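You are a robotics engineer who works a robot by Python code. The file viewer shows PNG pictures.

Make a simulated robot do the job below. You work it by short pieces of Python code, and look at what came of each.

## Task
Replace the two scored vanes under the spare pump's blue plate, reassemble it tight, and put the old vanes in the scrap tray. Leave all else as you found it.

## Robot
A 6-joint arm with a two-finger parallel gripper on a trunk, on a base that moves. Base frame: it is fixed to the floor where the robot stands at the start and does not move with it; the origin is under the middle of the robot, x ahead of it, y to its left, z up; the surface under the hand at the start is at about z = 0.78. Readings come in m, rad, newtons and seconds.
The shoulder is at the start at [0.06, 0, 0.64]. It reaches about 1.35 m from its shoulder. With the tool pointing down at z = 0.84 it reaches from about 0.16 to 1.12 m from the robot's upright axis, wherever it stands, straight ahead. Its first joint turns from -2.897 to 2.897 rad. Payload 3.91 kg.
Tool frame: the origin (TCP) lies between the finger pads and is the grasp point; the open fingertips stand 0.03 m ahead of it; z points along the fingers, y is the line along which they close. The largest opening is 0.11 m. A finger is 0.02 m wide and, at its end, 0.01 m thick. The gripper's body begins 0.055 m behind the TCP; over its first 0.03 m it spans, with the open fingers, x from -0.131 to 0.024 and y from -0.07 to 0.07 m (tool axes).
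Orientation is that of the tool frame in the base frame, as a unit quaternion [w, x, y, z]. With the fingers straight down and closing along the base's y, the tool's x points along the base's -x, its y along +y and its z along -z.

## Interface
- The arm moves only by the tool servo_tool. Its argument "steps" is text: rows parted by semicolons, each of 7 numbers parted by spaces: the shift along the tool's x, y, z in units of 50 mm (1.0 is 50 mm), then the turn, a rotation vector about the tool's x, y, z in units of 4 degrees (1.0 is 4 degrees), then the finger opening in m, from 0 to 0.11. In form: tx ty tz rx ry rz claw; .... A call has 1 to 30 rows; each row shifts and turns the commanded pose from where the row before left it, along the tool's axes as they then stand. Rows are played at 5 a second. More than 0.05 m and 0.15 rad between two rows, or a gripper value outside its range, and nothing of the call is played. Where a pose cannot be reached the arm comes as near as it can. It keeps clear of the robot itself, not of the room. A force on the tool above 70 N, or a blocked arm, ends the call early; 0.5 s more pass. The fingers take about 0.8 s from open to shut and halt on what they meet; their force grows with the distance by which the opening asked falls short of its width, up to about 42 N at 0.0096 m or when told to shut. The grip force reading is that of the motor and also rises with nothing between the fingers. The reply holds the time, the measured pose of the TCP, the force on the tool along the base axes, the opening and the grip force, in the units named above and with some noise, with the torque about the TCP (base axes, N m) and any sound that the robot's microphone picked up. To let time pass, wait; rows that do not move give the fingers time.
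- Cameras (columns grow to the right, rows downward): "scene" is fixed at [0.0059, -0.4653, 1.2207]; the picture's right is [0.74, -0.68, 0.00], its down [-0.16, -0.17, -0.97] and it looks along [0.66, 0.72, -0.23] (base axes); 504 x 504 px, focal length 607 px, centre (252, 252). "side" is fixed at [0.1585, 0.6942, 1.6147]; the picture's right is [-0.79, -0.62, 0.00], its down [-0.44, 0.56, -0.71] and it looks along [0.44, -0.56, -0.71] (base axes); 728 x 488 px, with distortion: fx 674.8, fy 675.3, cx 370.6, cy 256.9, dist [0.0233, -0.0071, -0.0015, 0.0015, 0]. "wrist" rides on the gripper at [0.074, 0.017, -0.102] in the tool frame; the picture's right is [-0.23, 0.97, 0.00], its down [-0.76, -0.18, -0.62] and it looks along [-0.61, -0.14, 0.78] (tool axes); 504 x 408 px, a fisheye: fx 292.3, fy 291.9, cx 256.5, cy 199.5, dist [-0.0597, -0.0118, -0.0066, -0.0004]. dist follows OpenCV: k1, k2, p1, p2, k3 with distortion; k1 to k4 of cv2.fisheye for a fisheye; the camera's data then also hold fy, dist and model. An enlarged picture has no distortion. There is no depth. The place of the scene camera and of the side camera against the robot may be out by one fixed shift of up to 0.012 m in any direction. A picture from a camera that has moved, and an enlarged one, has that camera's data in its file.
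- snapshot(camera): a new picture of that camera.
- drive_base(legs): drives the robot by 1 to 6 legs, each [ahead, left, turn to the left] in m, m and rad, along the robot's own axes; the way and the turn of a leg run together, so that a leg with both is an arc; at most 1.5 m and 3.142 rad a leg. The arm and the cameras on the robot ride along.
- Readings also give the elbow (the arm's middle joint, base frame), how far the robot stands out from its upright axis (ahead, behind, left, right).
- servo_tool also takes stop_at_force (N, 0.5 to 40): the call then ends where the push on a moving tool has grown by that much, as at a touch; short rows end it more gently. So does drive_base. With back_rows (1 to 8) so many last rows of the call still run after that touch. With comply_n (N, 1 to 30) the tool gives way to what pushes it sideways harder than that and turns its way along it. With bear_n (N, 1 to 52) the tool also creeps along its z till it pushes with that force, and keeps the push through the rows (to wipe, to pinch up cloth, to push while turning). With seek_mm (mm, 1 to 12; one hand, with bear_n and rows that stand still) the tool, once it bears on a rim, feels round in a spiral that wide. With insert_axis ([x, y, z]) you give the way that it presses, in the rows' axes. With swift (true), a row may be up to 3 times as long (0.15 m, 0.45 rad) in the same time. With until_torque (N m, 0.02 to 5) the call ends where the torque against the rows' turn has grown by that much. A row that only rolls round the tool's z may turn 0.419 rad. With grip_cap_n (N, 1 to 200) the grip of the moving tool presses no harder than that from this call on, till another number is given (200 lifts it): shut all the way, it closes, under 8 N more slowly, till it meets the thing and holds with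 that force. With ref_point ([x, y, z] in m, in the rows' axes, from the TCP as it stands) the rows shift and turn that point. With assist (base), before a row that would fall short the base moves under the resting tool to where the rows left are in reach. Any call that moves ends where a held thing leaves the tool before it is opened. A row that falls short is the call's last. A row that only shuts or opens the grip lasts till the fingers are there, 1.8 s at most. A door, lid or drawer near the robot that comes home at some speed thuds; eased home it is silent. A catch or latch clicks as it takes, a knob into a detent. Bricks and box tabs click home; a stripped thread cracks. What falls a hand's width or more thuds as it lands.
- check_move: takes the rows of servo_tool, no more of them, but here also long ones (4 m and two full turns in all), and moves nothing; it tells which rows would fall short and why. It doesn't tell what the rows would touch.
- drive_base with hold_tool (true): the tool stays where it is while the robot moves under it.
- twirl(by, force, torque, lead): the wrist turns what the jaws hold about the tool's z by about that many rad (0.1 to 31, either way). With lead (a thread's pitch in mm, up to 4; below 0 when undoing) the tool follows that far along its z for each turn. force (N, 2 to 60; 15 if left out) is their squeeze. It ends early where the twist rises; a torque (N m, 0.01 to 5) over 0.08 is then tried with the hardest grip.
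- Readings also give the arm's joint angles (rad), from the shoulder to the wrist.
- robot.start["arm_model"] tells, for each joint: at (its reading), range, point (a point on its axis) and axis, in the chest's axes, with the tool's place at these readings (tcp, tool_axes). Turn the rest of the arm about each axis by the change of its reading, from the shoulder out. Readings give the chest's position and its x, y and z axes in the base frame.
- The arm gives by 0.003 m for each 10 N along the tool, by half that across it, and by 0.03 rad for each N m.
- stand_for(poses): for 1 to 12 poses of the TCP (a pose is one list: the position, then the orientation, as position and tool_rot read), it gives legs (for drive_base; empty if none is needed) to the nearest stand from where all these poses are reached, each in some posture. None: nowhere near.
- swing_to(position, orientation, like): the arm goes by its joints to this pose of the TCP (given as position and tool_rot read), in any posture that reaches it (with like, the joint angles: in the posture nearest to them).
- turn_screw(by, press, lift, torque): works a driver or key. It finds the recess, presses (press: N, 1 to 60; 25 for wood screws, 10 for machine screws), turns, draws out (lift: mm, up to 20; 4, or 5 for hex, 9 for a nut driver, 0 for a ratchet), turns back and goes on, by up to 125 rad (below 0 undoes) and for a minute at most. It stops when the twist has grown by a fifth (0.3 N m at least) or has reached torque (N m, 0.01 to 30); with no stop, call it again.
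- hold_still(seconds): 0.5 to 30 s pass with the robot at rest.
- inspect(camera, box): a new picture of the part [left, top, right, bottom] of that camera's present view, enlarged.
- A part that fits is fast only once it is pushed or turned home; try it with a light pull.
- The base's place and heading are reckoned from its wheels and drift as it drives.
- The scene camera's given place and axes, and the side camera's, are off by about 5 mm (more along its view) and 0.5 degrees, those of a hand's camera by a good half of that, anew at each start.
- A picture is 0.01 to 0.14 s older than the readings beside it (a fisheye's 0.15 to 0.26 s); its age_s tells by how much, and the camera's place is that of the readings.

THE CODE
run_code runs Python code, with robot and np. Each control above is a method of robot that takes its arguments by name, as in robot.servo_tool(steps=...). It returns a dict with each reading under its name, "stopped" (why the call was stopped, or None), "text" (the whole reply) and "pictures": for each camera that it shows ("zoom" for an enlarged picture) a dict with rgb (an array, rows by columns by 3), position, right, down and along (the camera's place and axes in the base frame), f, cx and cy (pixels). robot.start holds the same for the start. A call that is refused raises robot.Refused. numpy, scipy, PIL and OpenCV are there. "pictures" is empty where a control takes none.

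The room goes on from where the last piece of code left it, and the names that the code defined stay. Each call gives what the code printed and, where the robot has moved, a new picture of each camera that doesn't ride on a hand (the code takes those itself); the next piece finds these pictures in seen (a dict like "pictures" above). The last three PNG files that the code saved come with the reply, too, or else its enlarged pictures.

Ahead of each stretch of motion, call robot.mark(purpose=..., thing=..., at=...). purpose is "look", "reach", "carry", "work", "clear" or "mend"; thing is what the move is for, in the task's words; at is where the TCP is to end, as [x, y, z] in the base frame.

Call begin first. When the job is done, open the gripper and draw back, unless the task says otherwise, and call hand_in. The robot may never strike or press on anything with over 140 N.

Request:
begin()

```text
The code runs in /workdir/runs/start0.
time: 0.0
position: [0.4979, 0.3249, 1.186]
tool_rot: [0.0, 0.0, 1.0, -0.001]
force: [-0.1, -0.1, 0.6]
torque: [0.03, -0.01, 0.01]
finger_gap: 0.1102
finger_force: 0.0
joint angles: [-0.639, -0.051, 0.0, 1.412, -0.002, 1.778, 0.639]
elbow: [0.0708, 0.0117, 1.2356]
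robot x, y, heading: [-0.0015, 0.0014, 0.002]
stands out: [0.63, 0.305, 0.395, 0.305]
chest position: [0.0616, 0.0011, 0.6408]
chest axes: [[1.0, 0.0, -0.0024], [0.0, 1.0, -0.001], [0.0024, 0.001, 1.0]]
at 0 s; pictures: scene, side
```

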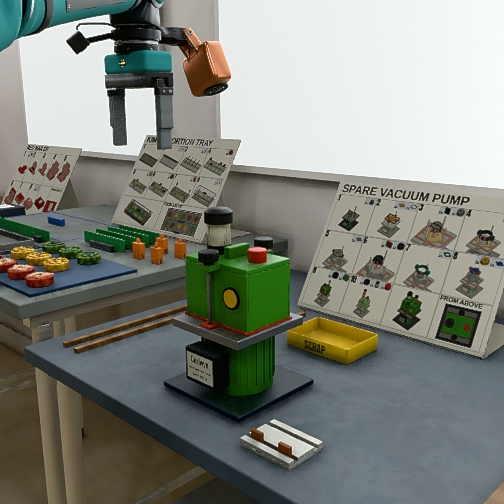

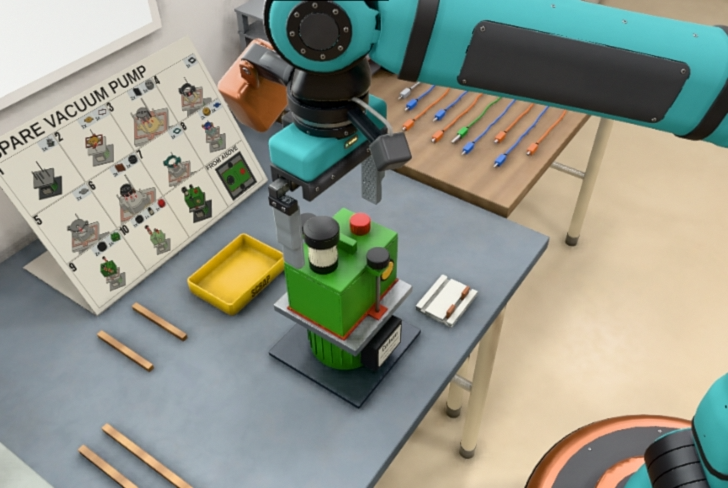

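```python
import numpy as np, cv2, json
from PIL import Image
print({k:v for k,v in robot.start.items() if k not in('pictures','text')})
for k,p in robot.start['pictures'].items(): print(k,{a:b for a,b in p.items() if a!='rgb'})
def sv(p,n): Image.fromarray(p['rgb']).save(n)
def insp(cam,box,n):
    r=robot.inspect(camera=cam,box=box); p=r['pictures']['zoom']; sv(p,n); return p
a=insp('scene',[295,170,504,365],'a.png'); print({k:v for k,v in a.items() if k!='rgb'}, a['rgb'].shape)
b=insp('scene',[150,195,340,425],'b.png')
c=insp('side',[260,195,430,410],'c.png')
```

```text
{'stopped': None, 'time': 0.0, 'position': [0.4979, 0.3249, 1.186], 'tool_rot': [0.0, 0.0, 1.0, -0.001], 'force': [-0.1, -0.1, 0.6], 'torque': [0.03, -0.01, 0.01], 'finger_gap': 0.1102, 'finger_force': 0.0, 'joint angles': [-0.639, -0.051, 0.0, 1.412, -0.002, 1.778, 0.639], 'elbow': [0.0708, 0.0117, 1.2356], 'robot x, y, heading': [-0.0015, 0.0014, 0.002], 'stands out': [0.63, 0.305, 0.395, 0.305], 'chest position': [0.0616, 0.0011, 0.6408], 'chest axes': [[1.0, 0.0, -0.0024], [0.0, 1.0, -0.001], [0.0024, 0.001, 1.0]], 'arm_model': {'at': [-0.63966, -0.05114, 0.0, 1.41215, -0.0014, 1.77884, 0.63914], 'range': [[-2.86234, 2.86234], [-1.46608, 2.05949], [0.0, 0.0], [0.03491, 2.56563], [-2.86234, 2.86234], [-2.00713, 2.00713], [-3.00197, 3.00197]], 'point': [[-0.0012, -0.0005, -0.1493], [-0.0015, -0.0007, 0.0007], [-0.0092, -0.0063, 0.1782], [0.0099, 0.0082, 0.5951], [0.1394, 0.1046, 0.6772], [0.4312, 0.3218, 0.7555], [0.4315, 0.3218, 0.6855]], 'axis': [[0.0024, 0.001, -1.0], [-0.5969, 0.8023, -0.0006], [0.0, 0.0, 0.0], [-0.5969, 0.8023, -0.0006], [0.7843, 0.5836, 0.2106], [-0.5966, 0.8025, -0.0019], [0.0045, 0.0009, -1.0]], 'slides': [False, False, False, False, False, False, False], 'tcp': [0.4321, 0.3219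, 0.5505], 'tool_axes': [[-1.0, -0.0001, -0.0045], [-0.0001, 1.0, 0.0009], [0.0045, 0.0009, -1.0]]}}
scene {'position': array([ 0.0059, -0.4653,  1.2207]), 'right': array([ 0.736 , -0.6769,  0.    ]), 'down': array([-0.157 , -0.1707, -0.9727]), 'along': array([ 0.6585,  0.716 , -0.2319]), 'f': 607.3, 'cx': 252.0, 'cy': 252.0, 'age_s': 0.111}
wrist {'position': array([0.424 , 0.3423, 1.288 ]), 'right': array([ 0.227 ,  0.9739, -0.0012]), 'down': array([ 0.7618, -0.1768,  0.6232]), 'along': array([ 0.6069, -0.1424, -0.782 ]), 'f': 292.3, 'cx': 256.5, 'cy': 199.5, 'fy': 291.9, 'dist': array([-0.0597, -0.0118, -0.0066, -0.0004]), 'model': 'fisheye', 'age_s': 0.225}
side {'position': array([0.1585, 0.6942, 1.6147]), 'right': array([-0.7864, -0.6177,  0.    ]), 'down': array([-0.437 ,  0.5563, -0.7068]), 'along': array([ 0.4366, -0.5558, -0.7074]), 'f': 674.8, 'cx': 370.6, 'cy': 256.9, 'fy': 675.3, 'dist': array([ 0.0233, -0.0071, -0.0015,  0.0015,  0.    ]), 'model': 'radial', 'age_s': 0.09}
{'position': array([ 0.0059, -0.4653,  1.2207]), 'right': array([ 0.736 , -0.6769,  0.    ]), 'down': array([-0.157 , -0.1707, -0.9727]), 'along': array([ 0.6585,  0.716 , -0.2319]), 'f': 1464.4, 'cx': -103.7, 'cy': 214.6, 'age_s': 0.111} (504, 504, 3)
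at 0 s; pictures: a.png, b.png, c.png
```

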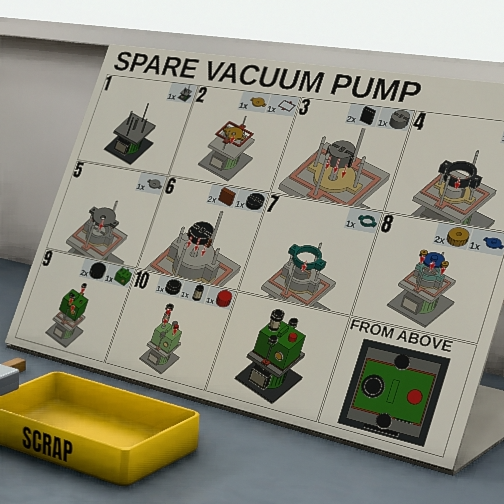

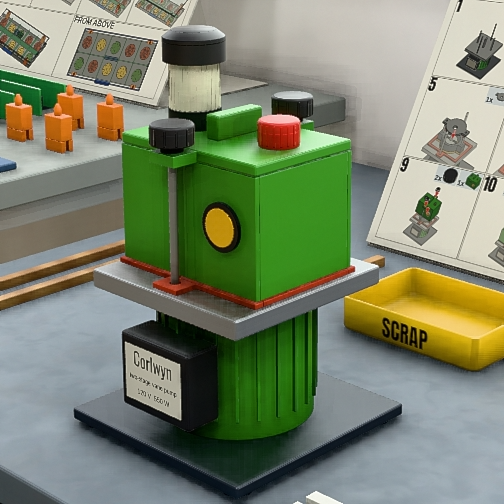

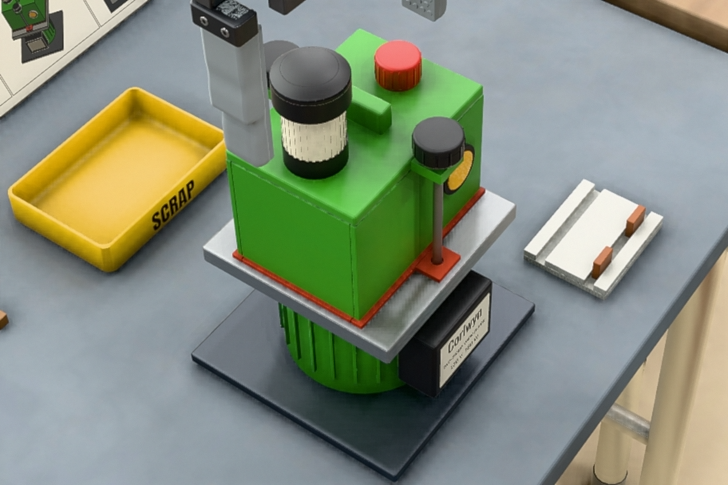

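```python
def up(p,s=2): return cv2.resize(p['rgb'],None,fx=s,fy=s,interpolation=cv2.INTER_CUBIC)
def ins(cam,box): return robot.inspect(camera=cam,box=box)['pictures']['zoom']
ims=[ins('scene',b)['rgb'] for b in ([325,195,415,285],[410,200,504,294],[305,255,395,345],[385,260,485,360])]
Image.fromarray(np.hstack(ims[:2])).resize((1512,756),Image.LANCZOS).save('a.png')
Image.fromarray(np.hstack(ims[2:])).resize((1512,756),Image.LANCZOS).save('b.png')
sv(ins('side',[0,50,280,300]),'c.png')
```

```text
at 0 s; pictures: a.png, b.png, c.png
```

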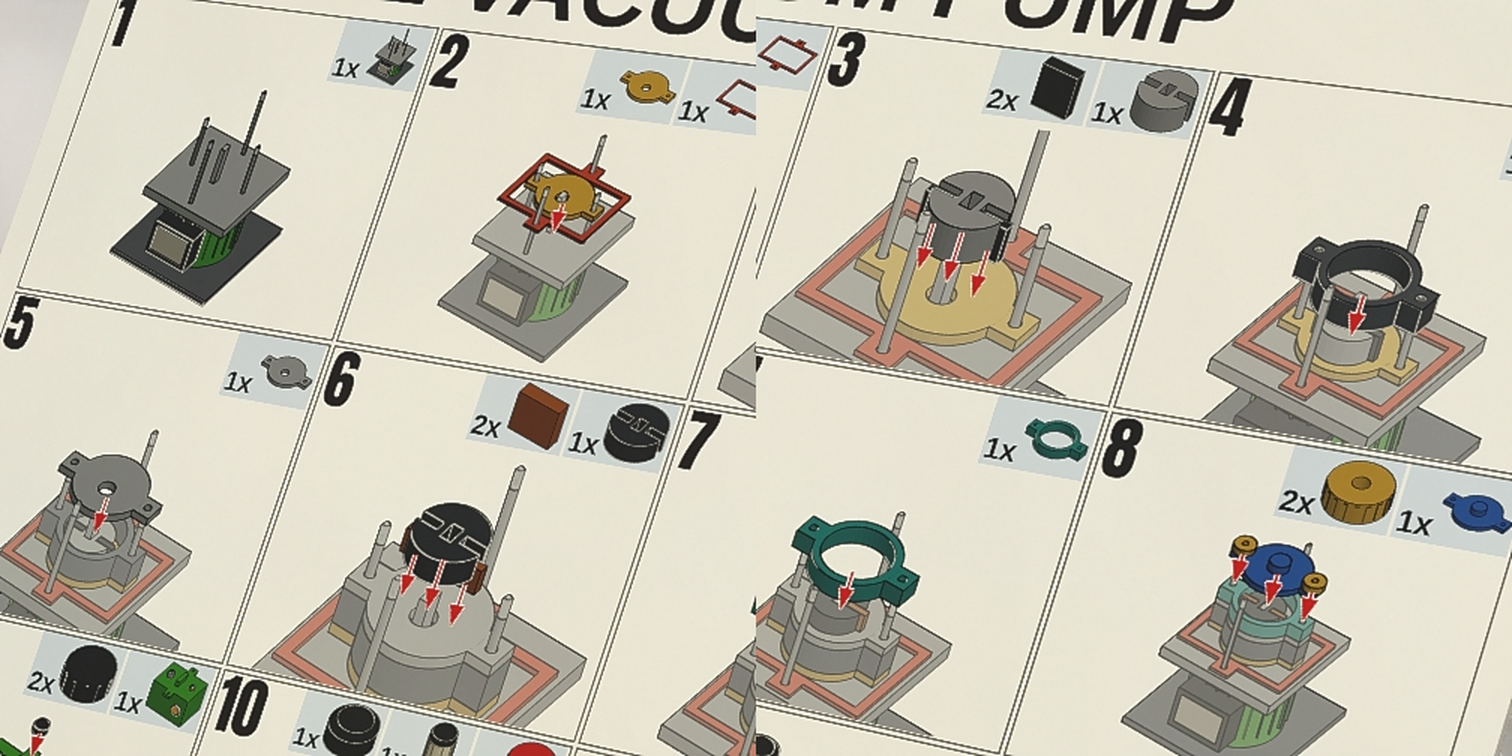

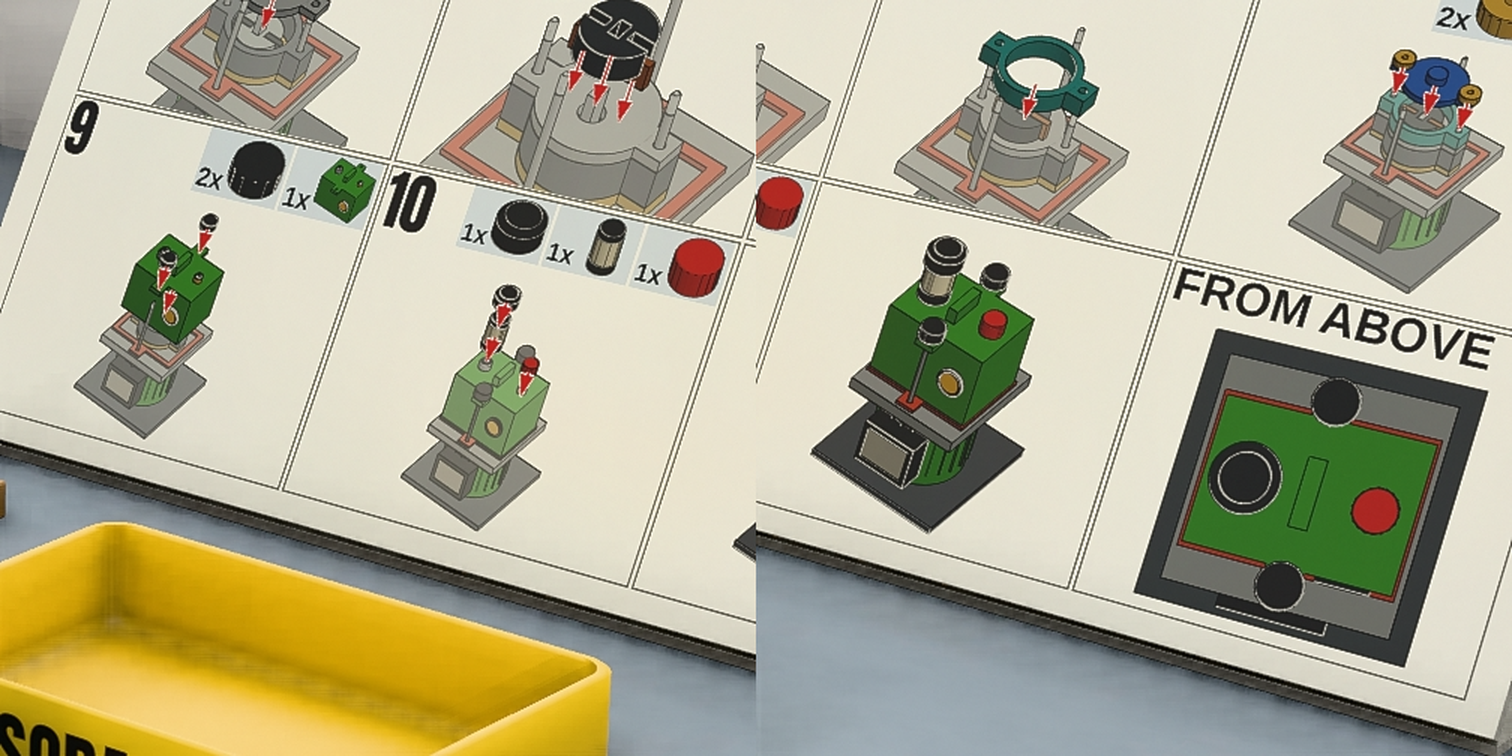

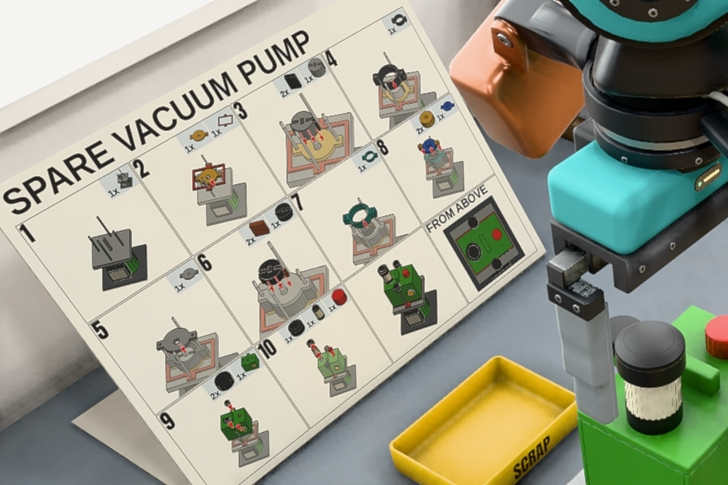

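```python
r=robot.snapshot(camera='wrist'); w=r['pictures']['wrist']
Image.fromarray(up(w,2)).save('a.png')
a=ins('scene',[230,405,330,480]); b=ins('side',[405,265,490,335])
sv(a,'b.png'); sv(b,'c.png')
```

```text
at 0 s; pictures: a.png, b.png, c.png
```

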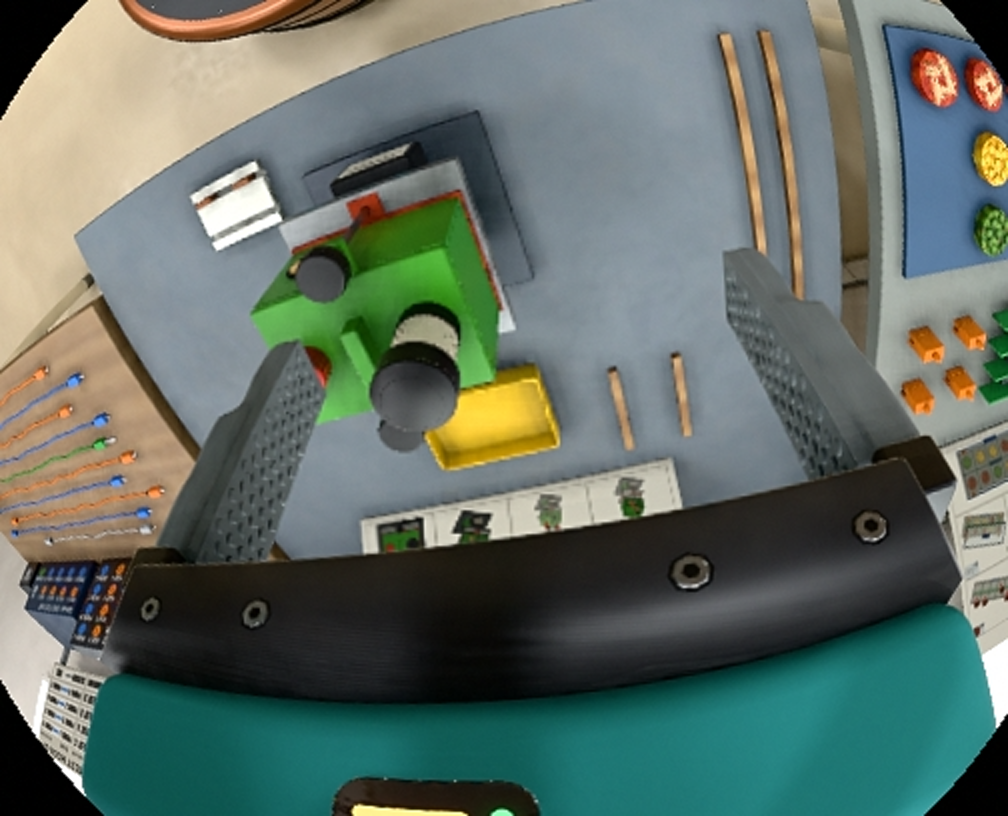

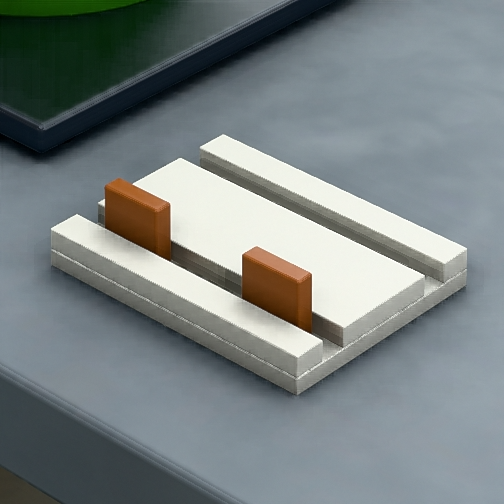

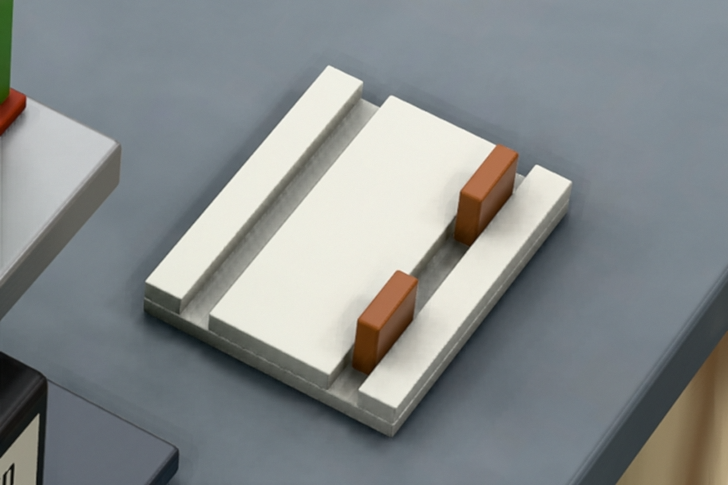

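```python
from scipy.spatial.transform import Rotation as Rot
from scipy.optimize import least_squares
def Rm(p): return np.array([p['right'],p['down'],p['along']],float)
def ortho(M):
    u,s,vt=np.linalg.svd(M); return u@vt
def proj(p,X):
    X=np.atleast_2d(np.array(X,float)); c=(X-p['position'])@ortho(Rm(p)).T
    fx=p['f']; fy=p.get('fy',fx); m=p.get('model')
    if m=='fisheye':
        r=np.hypot(c[:,0],c[:,1]); th=np.arctan2(r,c[:,2]); k=p['dist']
        td=th*(1+k[0]*th**2+k[1]*th**4+k[2]*th**6+k[3]*th**8); s=td/np.maximum(r,1e-12)
        x=c[:,0]*s; y=c[:,1]*s
    else:
        x=c[:,0]/c[:,2]; y=c[:,1]/c[:,2]
        if m=='radial':
            k1,k2,p1,p2,k3=p['dist']; r2=x*x+y*y; q=1+k1*r2+k2*r2**2+k3*r2**3
            x,y=x*q+2*p1*x*y+p2*(r2+2*x*x), y*q+p1*(r2+2*y*y)+2*p2*x*y
    return np.stack([fx*x+p['cx'],fy*y+p['cy']],1)
def ray(p,uv):
    fx=p['f']; fy=p.get('fy',fx); m=p.get('model'); x=(uv[0]-p['cx'])/fx; y=(uv[1]-p['cy'])/fy
    if m=='fisheye':
        td=np.hypot(x,y); k=p['dist']; th=td
        for _ in range(30): th=td/(1+k[0]*th**2+k[1]*th**4+k[2]*th**6+k[3]*th**8)
        d=np.array([np.sin(th)*x/td,np.sin(th)*y/td,np.cos(th)])
    elif m=='radial':
        K=np.array([[fx,0,p['cx']],[0,fy,p['cy']],[0,0,1]]); q=cv2.undistortPoints(np.array([[uv]],float),K,np.array(p['dist']))[0,0]; d=np.array([q[0],q[1],1])
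    else: d=np.array([x,y,1])
    d=ortho(Rm(p)).T@d; return np.array(p['position'],float),d/np.linalg.norm(d)
def onz(p,uv,z):
    o,d=ray(p,uv); return o+d*(z-o[2])/d[2]
def tri(*obs):
    A=np.zeros((3,3)); b=np.zeros(3); rs=[ray(p,uv) for p,uv in obs]
    for o,d in rs:
        M=np.eye(3)-np.outer(d,d); A+=M; b+=M@o
    X=np.linalg.solve(A,b); return X,[round(float(np.linalg.norm(np.cross(X-o,d)))*1000,1) for o,d in rs]
np.set_printoptions(precision=4,suppress=True,linewidth=160)
def grid(p,s=2,step=50):
    im=up(p,s).copy(); H,W=p['rgb'].shape[:2]
    for x in range(0,W,step):
        X=int((x+.5)*s); cv2.line(im,(X,0),(X,8),(255,0,255),1); cv2.putText(im,str(x),(X+2,18),0,0.4,(255,0,255),1)
    for y in range(0,H,step):
        Y=int((y+.5)*s); cv2.line(im,(0,Y),(8,Y),(255,0,255),1); cv2.putText(im,str(y),(10,Y+4),0,0.4,(255,0,255),1)
    return im
def show(p,n,s=2): Image.fromarray(up(p,s)).save(n)
S0=ins('scene',[160,195,320,355]); D0=ins('side',[265,200,420,360]); W0=ins('wrist',[110,40,280,240])
show(S0,'a.png');show(D0,'b.png');show(W0,'c.png')
print(S0['rgb'].shape,D0['rgb'].shape,W0['rgb'].shape,{k:v for k,v in W0.items() if k!='rgb'})
```

```text
(504, 504, 3) (485, 728, 3) (504, 504, 3) {'position': array([0.424 , 0.3423, 1.288 ]), 'right': array([ 0.227 ,  0.9739, -0.0012]), 'down': array([ 0.7618, -0.1768,  0.6232]), 'along': array([ 0.6069, -0.1424, -0.782 ]), 'f': 575.5, 'cx': 415.2, 'cy': 414.0, 'age_s': 0.225}
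at 0 s; pictures: a.png, b.png, c.png
```

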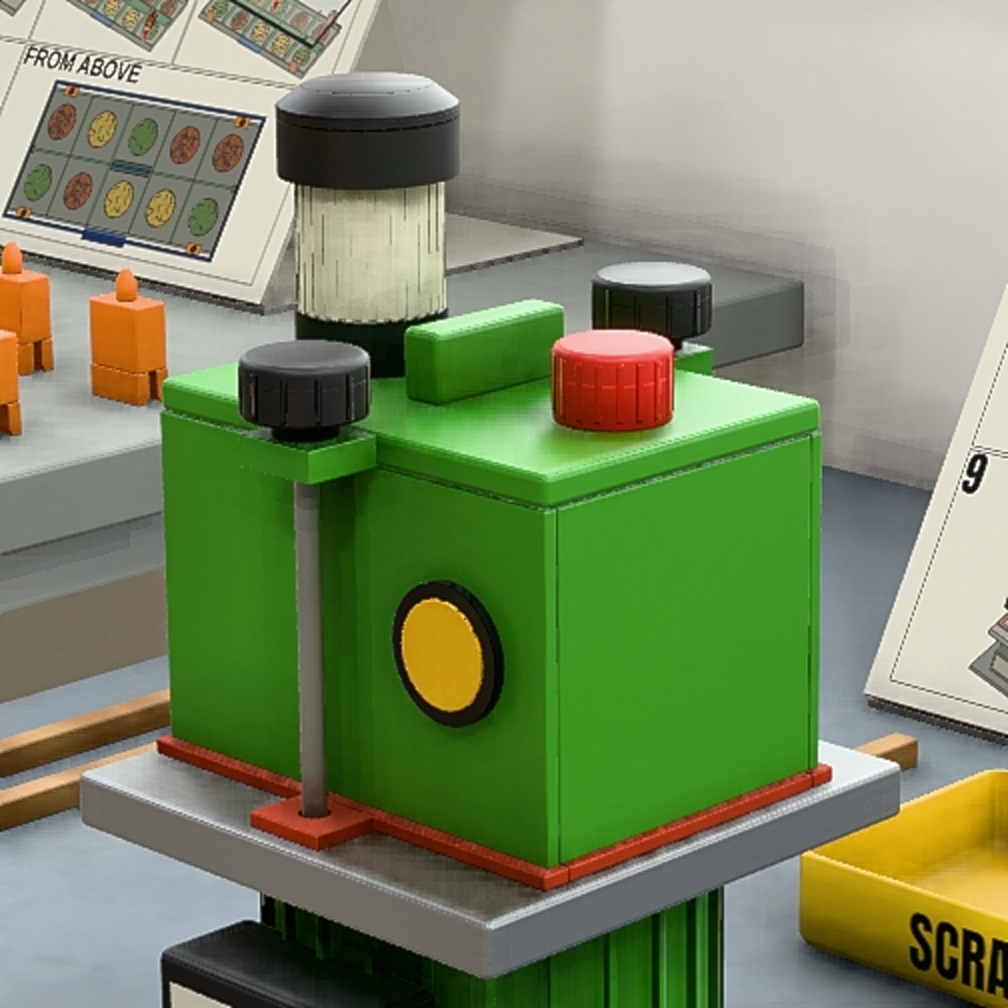

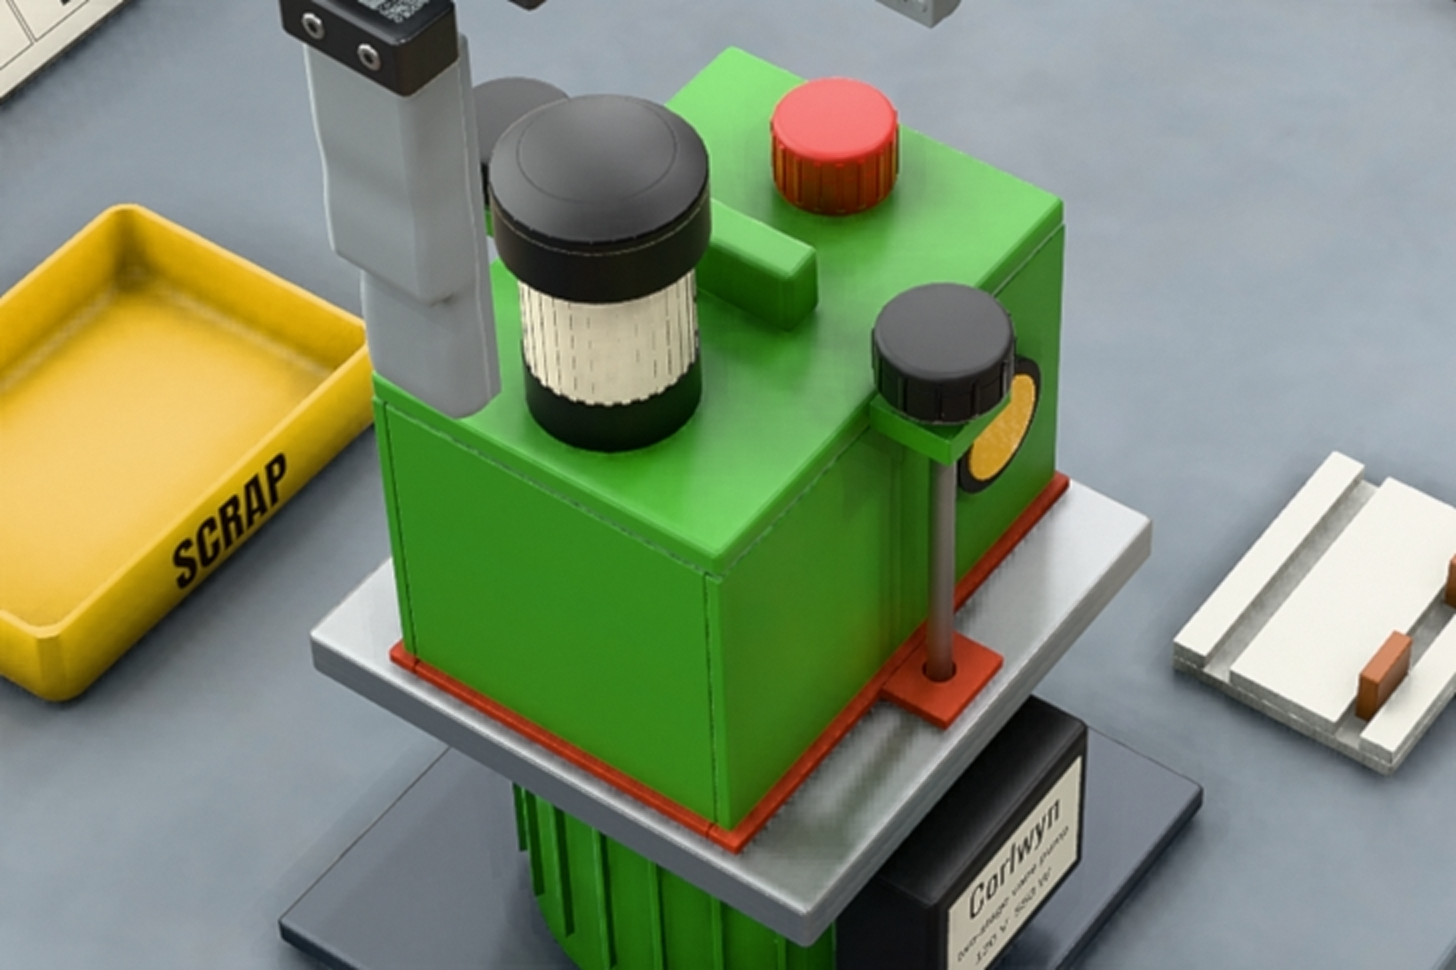

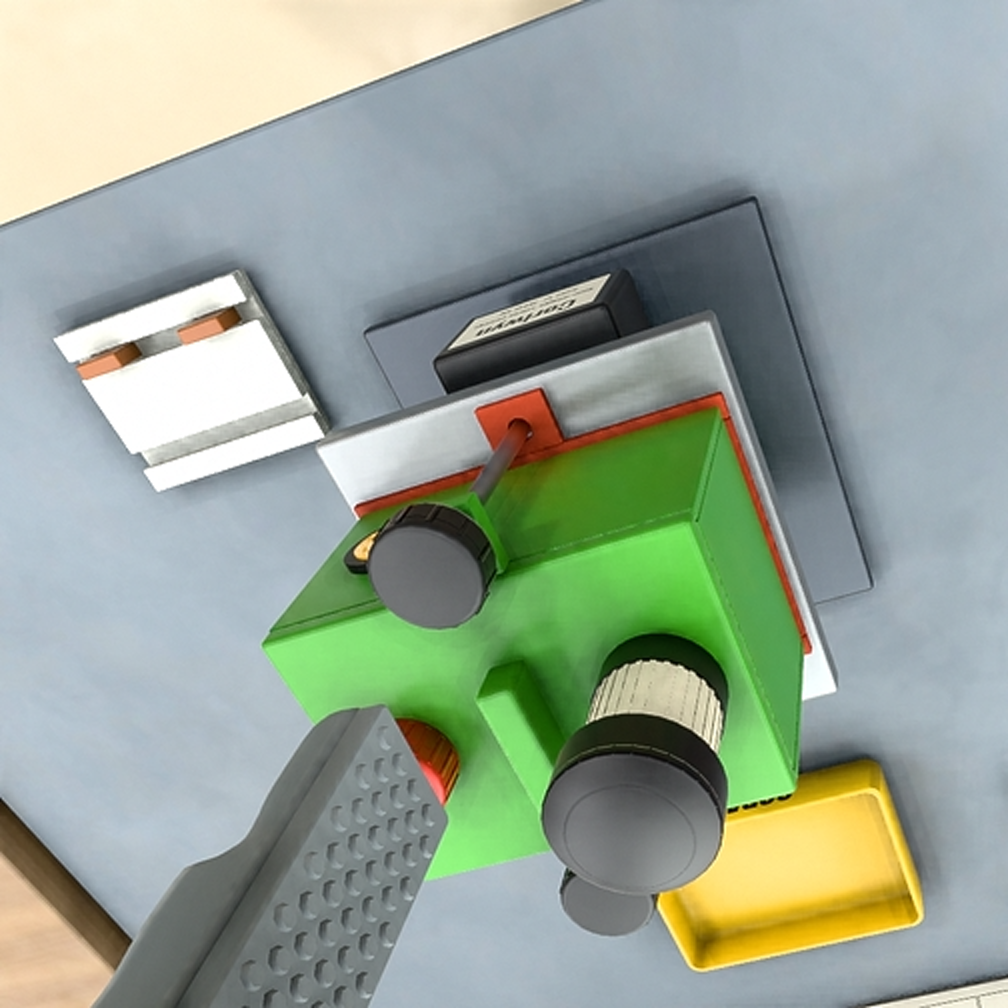

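```python
OBS=[]  # cam, pic, uv, id, sigma
def add(cam,p,d,s=2,sig=0.8):
    q={k:v for k,v in p.items() if k!='rgb'}
    for k,uv in d.items(): OBS.append((cam,q,((uv[0]+.5)/s-.5,(uv[1]+.5)/s-.5),k,sig))
add('scene',S0,dict(cFL=(164,379),cFR=(548,476),cBR=(819,401),fFL=(81,772),fFR=(491,924),fBR=(900,765),nF=(304,357),nB=(652,276),red=(613,347),tabR=(321,836),gFR=(548,876),gFL=(157,740)))
add('side',D0,dict(cFL=(716,556),cFR=(1062,199),cBR=(733,46),cBL=(373,372),fFL=(808,918),fFR=(1152,520),fBL=(311,636),nF=(943,333),red=(835,120),tabR=(1003,657),tabL=(948,720),gFL=(738,843),gFR=(1069,479),gBL=(390,653)))
add('wrist',W0,dict(cFL=(694,522),cFR=(263,645),cBL=(797,794),fFL=(713,318),fFR=(317,447),fBL=(836,692),nF=(426,577),nB=(606,894),tabR=(475,409),tabL=(541,390),gFL=(722,395),gFR=(355,508),gBL=(811,652)))
for k in sorted(set(o[3] for o in OBS)):
    ob=[(o[1],o[2]) for o in OBS if o[3]==k]
    if len(ob)>1: print(k,[o[0] for o in OBS if o[3]==k],*tri(*ob))
S1=ins('scene',[90,70,190,170]); D1=ins('side',[260,150,400,270]); W1=ins('wrist',[60,100,460,330])
show(S1,'a.png');show(D1,'b.png');show(W1,'c.png')
```

```text
cBL ['side', 'wrist'] [0.6282 0.2823 0.9969] [4.6, 4.6]
cBR ['scene', 'side'] [0.6396 0.1471 0.9952] [7.4, 7.4]
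cFL ['scene', 'side', 'wrist'] [0.5405 0.2748 0.9951] [7.4, 6.7, 2.2]
cFR ['scene', 'side', 'wrist'] [0.5486 0.143  0.9946] [7.4, 6.7, 1.0]
fBL ['side', 'wrist'] [0.6551 0.2884 0.897 ] [4.6, 4.6]
fFL ['scene', 'side', 'wrist'] [0.5148 0.2797 0.8991] [7.8, 6.7, 2.4]
fFR ['scene', 'side', 'wrist'] [0.5243 0.1361 0.8982] [7.5, 6.4, 1.5]
gBL ['side', 'wrist'] [0.634  0.2834 0.9007] [4.0, 4.0]
gFL ['scene', 'side', 'wrist'] [0.5369 0.2764 0.9036] [6.7, 6.1, 2.4]
gFR ['scene', 'side', 'wrist'] [0.5457 0.1407 0.9025] [7.4, 6.6, 1.3]
nB ['scene', 'wrist'] [0.6505 0.214  1.0157] [4.7, 4.7]
nF ['scene', 'side', 'wrist'] [0.5321 0.2079 1.0133] [7.1, 6.7, 0.7]
red ['scene', 'side'] [0.5923 0.168  1.0126] [7.1, 7.1]
tabL ['side', 'wrist'] [0.5224 0.2168 0.8933] [2.5, 2.5]
tabR ['scene', 'side', 'wrist'] [0.5238 0.1957 0.9028] [7.6, 6.2, 1.8]
at 0 s; pictures: a.png, b.png, c.png
```

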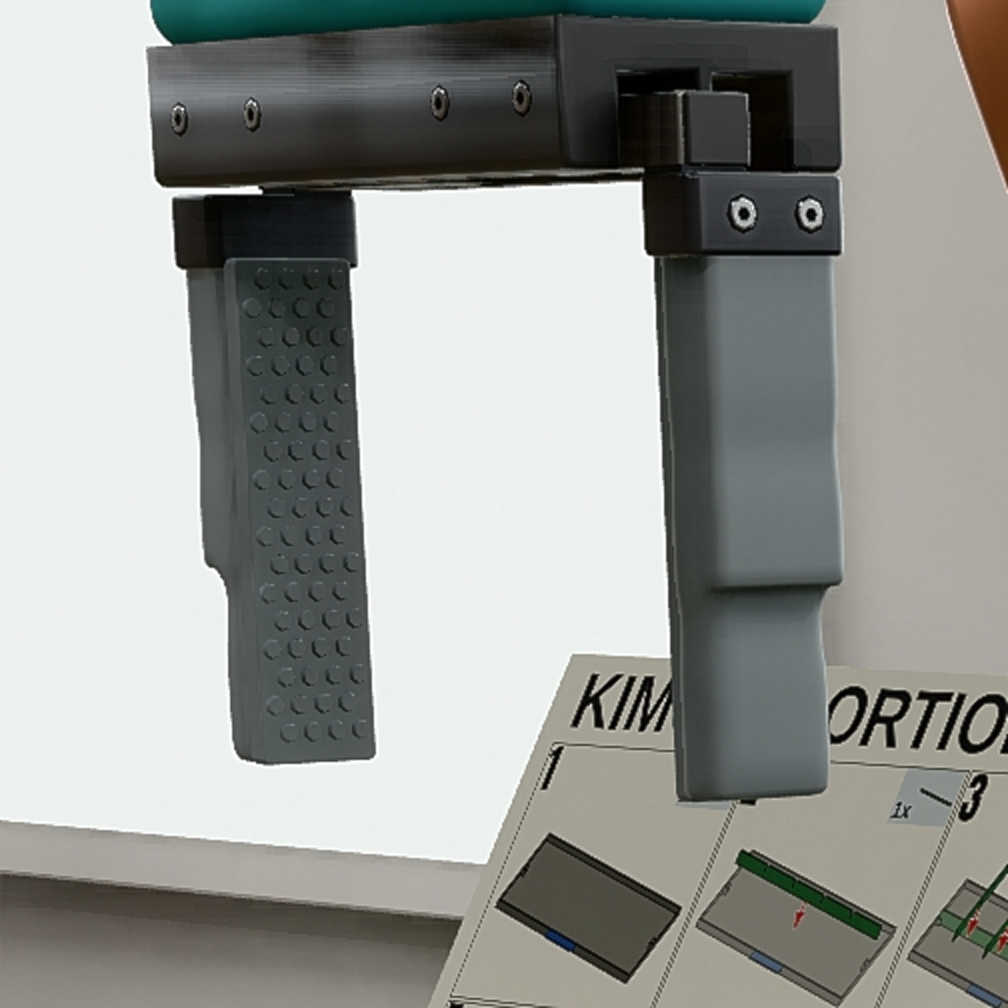

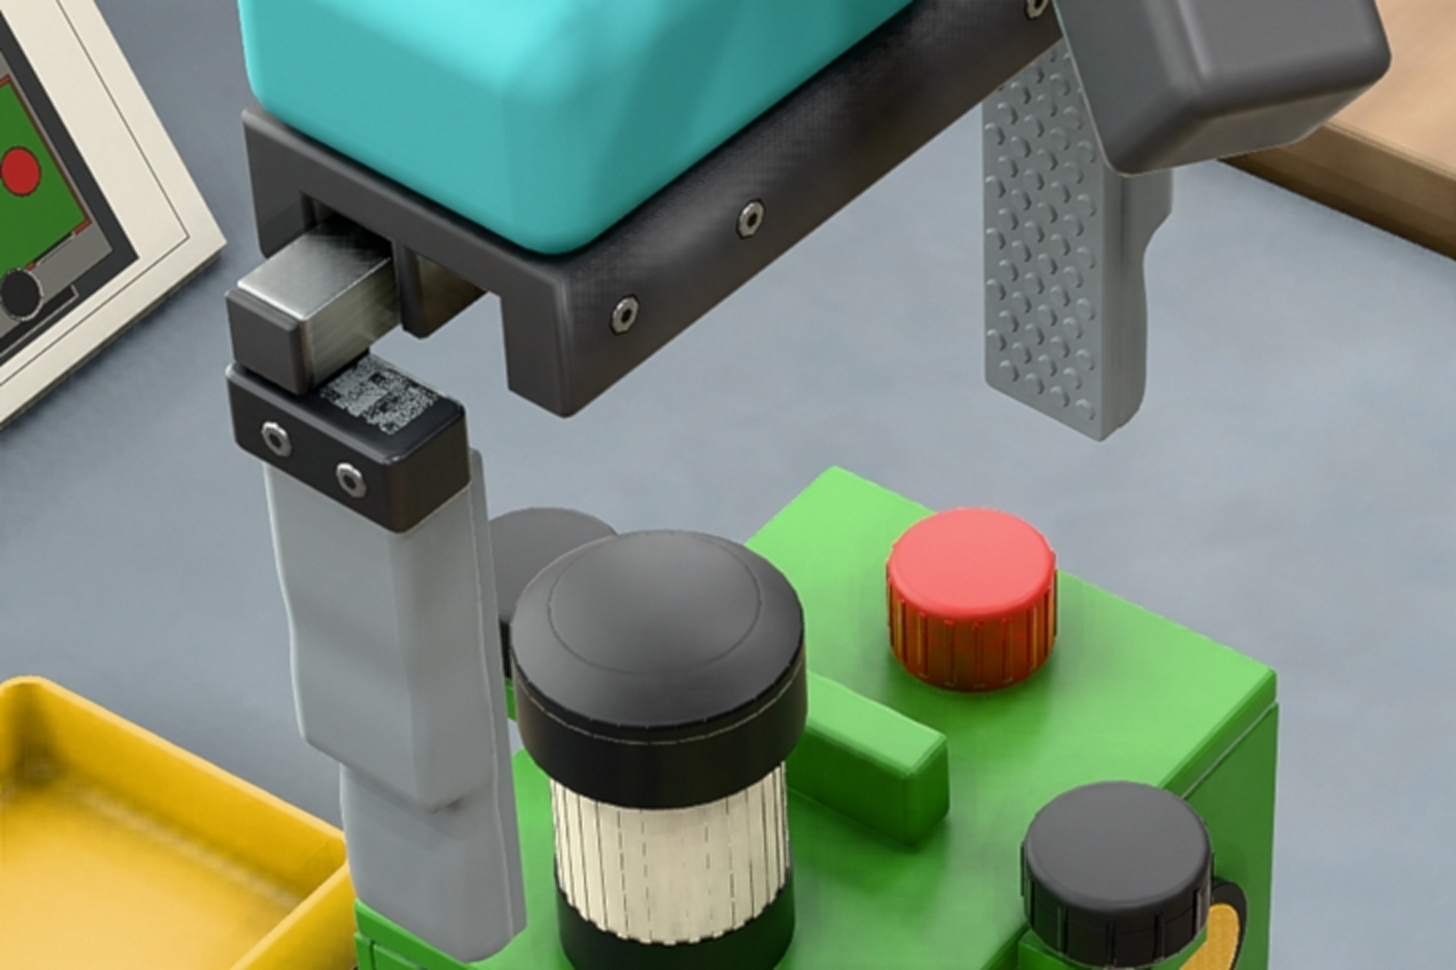

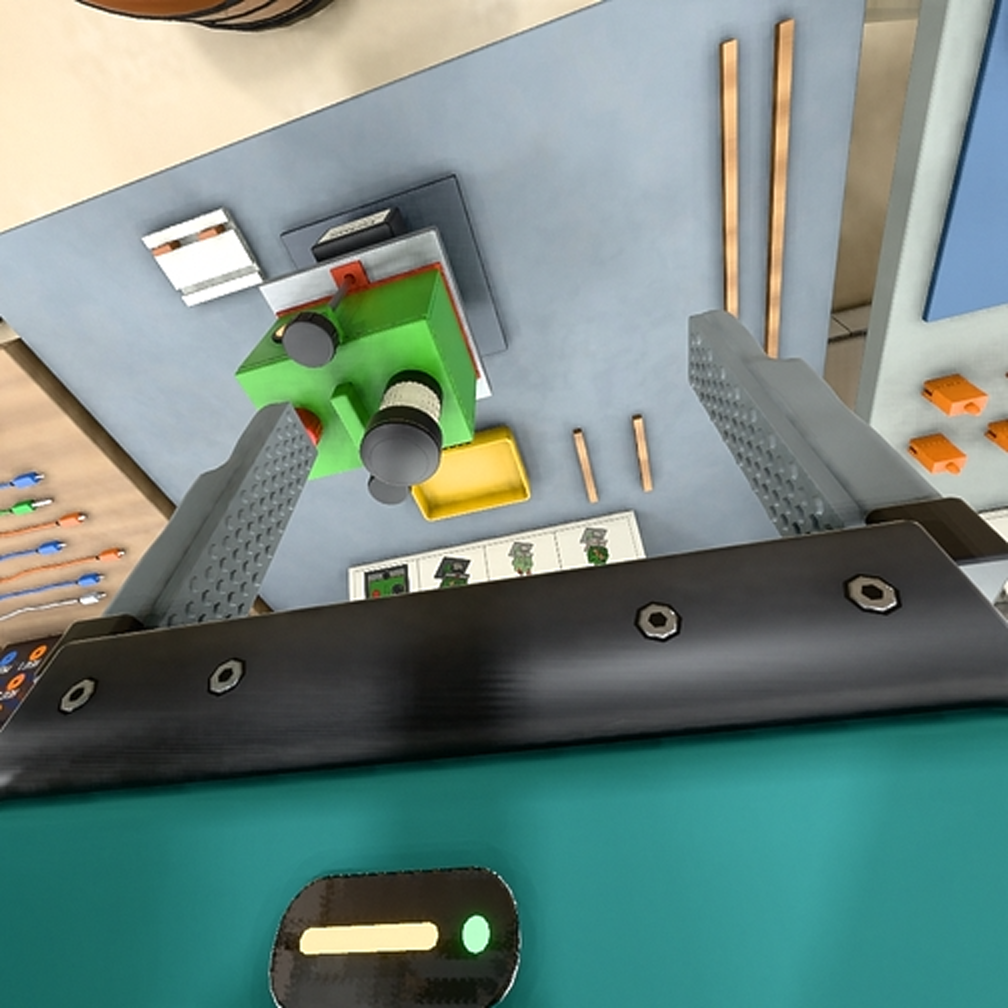

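```python
def qR(q): return Rot.from_quat([q[1],q[2],q[3],q[0]]).as_matrix()
def Rq(R):
    q=Rot.from_matrix(R).as_quat(); return [q[3],q[0],q[1],q[2]]
r=robot.inspect(camera='wrist',box=[60,100,460,330]); print({k:v for k,v in r.items() if k not in('pictures',)})
TP0=np.array(robot.start['position']); TR0=qR(robot.start['tool_rot'])
TOBS=[] # cam,pic,uv,id,sig,tp,tR,gap
def addt(cam,p,d,tp,tR,gap,s=2,sig=1.0):
    q={k:v for k,v in p.items() if k!='rgb'}
    for k,uv in d.items(): TOBS.append((cam,q,((uv[0]+.5)/s-.5,(uv[1]+.5)/s-.5),k,sig,np.array(tp),tR,gap))
addt('scene',S1,dict(s1=(179,119),s2=(252,115),s3=(440,103),s4=(521,98)),TP0,TR0,.11,sig=.7)
addt('side',D1,dict(s1=(624,315),s2=(750,218),s3=(1037,3)),TP0,TR0,.11,sig=.7)
addt('wrist',W1,dict(s1=(872,593),s2=(658,621),s3=(226,676),s4=(78,695)),TP0,TR0,.11,sig=.7)
addt('scene',S1,dict(Lp=(256,765),Lm=(376,758),Rp=(678,799)),TP0,TR0,.11,sig=1.5)
addt('side',D1,dict(Rp=(1101,442),Rm=(985,384),Lp=(527,930)),TP0,TR0,.11,sig=1.5)
addt('wrist',W1,dict(Lp=(689,315),Lm=(689,381),Rp=(290,402),Rm=(319,447)),TP0,TR0,.11,sig=1.5)
COR={c:np.zeros(6) for c in('scene','side','wrist')}
def cor(cam,p,c=None):
    c=COR[cam] if c is None else c
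    q=dict(p); R=ortho(Rm(p)); q['position']=np.array(p['position'])+R.T@c[:3]
    R2=Rot.from_rotvec(c[3:]).as_matrix()@R; q['right'],q['down'],q['along']=R2; return q
def tpt(k,g,gap):
    sx,sz,a,b,fw,fz=g
    return np.array(dict(s1=(sx,b,sz),s2=(sx,a,sz),s3=(sx,-a,sz),s4=(sx,-b,sz),Lp=(fw,gap/2,fz),Lm=(-fw,gap/2,fz),Rp=(fw,-gap/2,fz),Rm=(-fw,-gap/2,fz))[k])
PTS={}; G=np.array([.024,-.066,.026,.046,.01,.03])
def BA(verbose=True):
    global G
    ids=[k for k in sorted(set(o[3] for o in OBS)) if sum(o[3]==k for o in OBS)>1]
    X0=[PTS[k] if k in PTS else tri(*[(cor(o[0],o[1]),o[2]) for o in OBS if o[3]==k])[0] for k in ids]
    cams=['scene','side','wrist']
    x0=np.concatenate([COR[c] for c in cams]+[G]+X0)
    ob=[o for o in OBS if o[3] in ids]
    def f(x):
        C={c:x[6*i:6*i+6] for i,c in enumerate(cams)}; g=x[18:24]; P=dict(zip(ids,x[24:].reshape(-1,3))); res=[]; cache={}
        def cc(o):
            if id(o[1]) not in cache: cache[id(o[1])]=cor(o[0],o[1],C[o[0]])
            return cache[id(o[1])]
        for o in ob: res+=list((proj(cc(o),P[o[3]])[0]-o[2])/o[4])
        for o in TOBS: res+=list((proj(cc(o),o[5]+o[6]@tpt(o[3],g,o[7]))[0]-o[2])/o[4])
        for c in cams:
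            sp,sr=(.003,.005) if c=='wrist' else (.010,.009)
            res+=list(C[c][:3]/sp)+list(C[c][3:]/sr)
        res+=[(g[0]-.024)/.001,(g[4]-.01)/.0005,(g[5]-.03)/.0005]
        return np.array(res)
    s=least_squares(f,x0,x_scale=.001,loss='soft_l1',f_scale=2)
    x=s.x
    for i,c in enumerate(cams): COR[c]=x[6*i:6*i+6]
    G=x[18:24]; PTS.update(dict(zip(ids,x[24:].reshape(-1,3))))
    rr=f(x); allo=ob+TOBS
    if verbose:
        print('rms',np.sqrt(np.mean(rr**2)),'G',G)
        for c in cams: print(c,COR[c][:3]*1000,np.degrees(COR[c][3:]))
        for i,o in enumerate(allo):
            if np.hypot(*rr[2*i:2*i+2])>2.5: print('  out',o[0],o[3],rr[2*i:2*i+2]*o[4])
BA()
for k,v in PTS.items(): print(k,v)
```

```text
{'stopped': None, 'text': '0.88 times; it has an f, cx and cy of its own', '0.88 times; it has an f, cx and cy of its own': ''}
rms 0.6552078577804497 G [ 0.0236 -0.0631  0.0248  0.0451  0.0097  0.0298]
scene [-11.8797   2.1136  15.7118] [ 0.1474 -0.0364 -0.1135]
side [-1.2612 -0.2986  1.7859] [-0.148   0.1605 -0.2268]
wrist [ 1.5955 -4.1689  6.8298] [0.0026 0.353  0.0901]
  out wrist nB [-0.3285  2.3093]
  out scene Lp [ 4.0234 -0.3531]
cBL [0.6284 0.2829 0.9969]
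cBR [0.6361 0.154  0.9958]
cFL [0.538  0.2778 0.9953]
cFR [0.5456 0.1488 0.9955]
fBL [0.6555 0.2885 0.8977]
fFL [0.5128 0.2823 0.9003]
fFR [0.5218 0.1415 0.9003]
gBL [0.6337 0.2842 0.9031]
gFL [0.5346 0.279  0.9048]
gFR [0.5428 0.1461 0.9046]
nB [0.6428 0.2183 1.014 ]
nF [0.5295 0.2125 1.0136]
red [0.5892 0.1744 1.0129]
tabL [0.5199 0.2232 0.9053]
tabR [0.5215 0.2    0.9045]
at 0 s; pictures: 019_zoom.png
```

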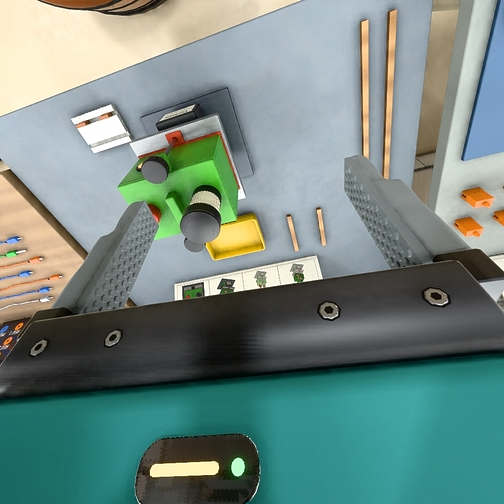

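```python
D2=ins('side',[60,220,300,488]); W2=ins('wrist',[190,0,430,250]); S2=ins('scene',[40,280,400,480])
show(D2,'a.png');show(W2,'b.png');show(S2,'c.png')
```

```text
at 0 s; pictures: a.png, b.png, c.png
```

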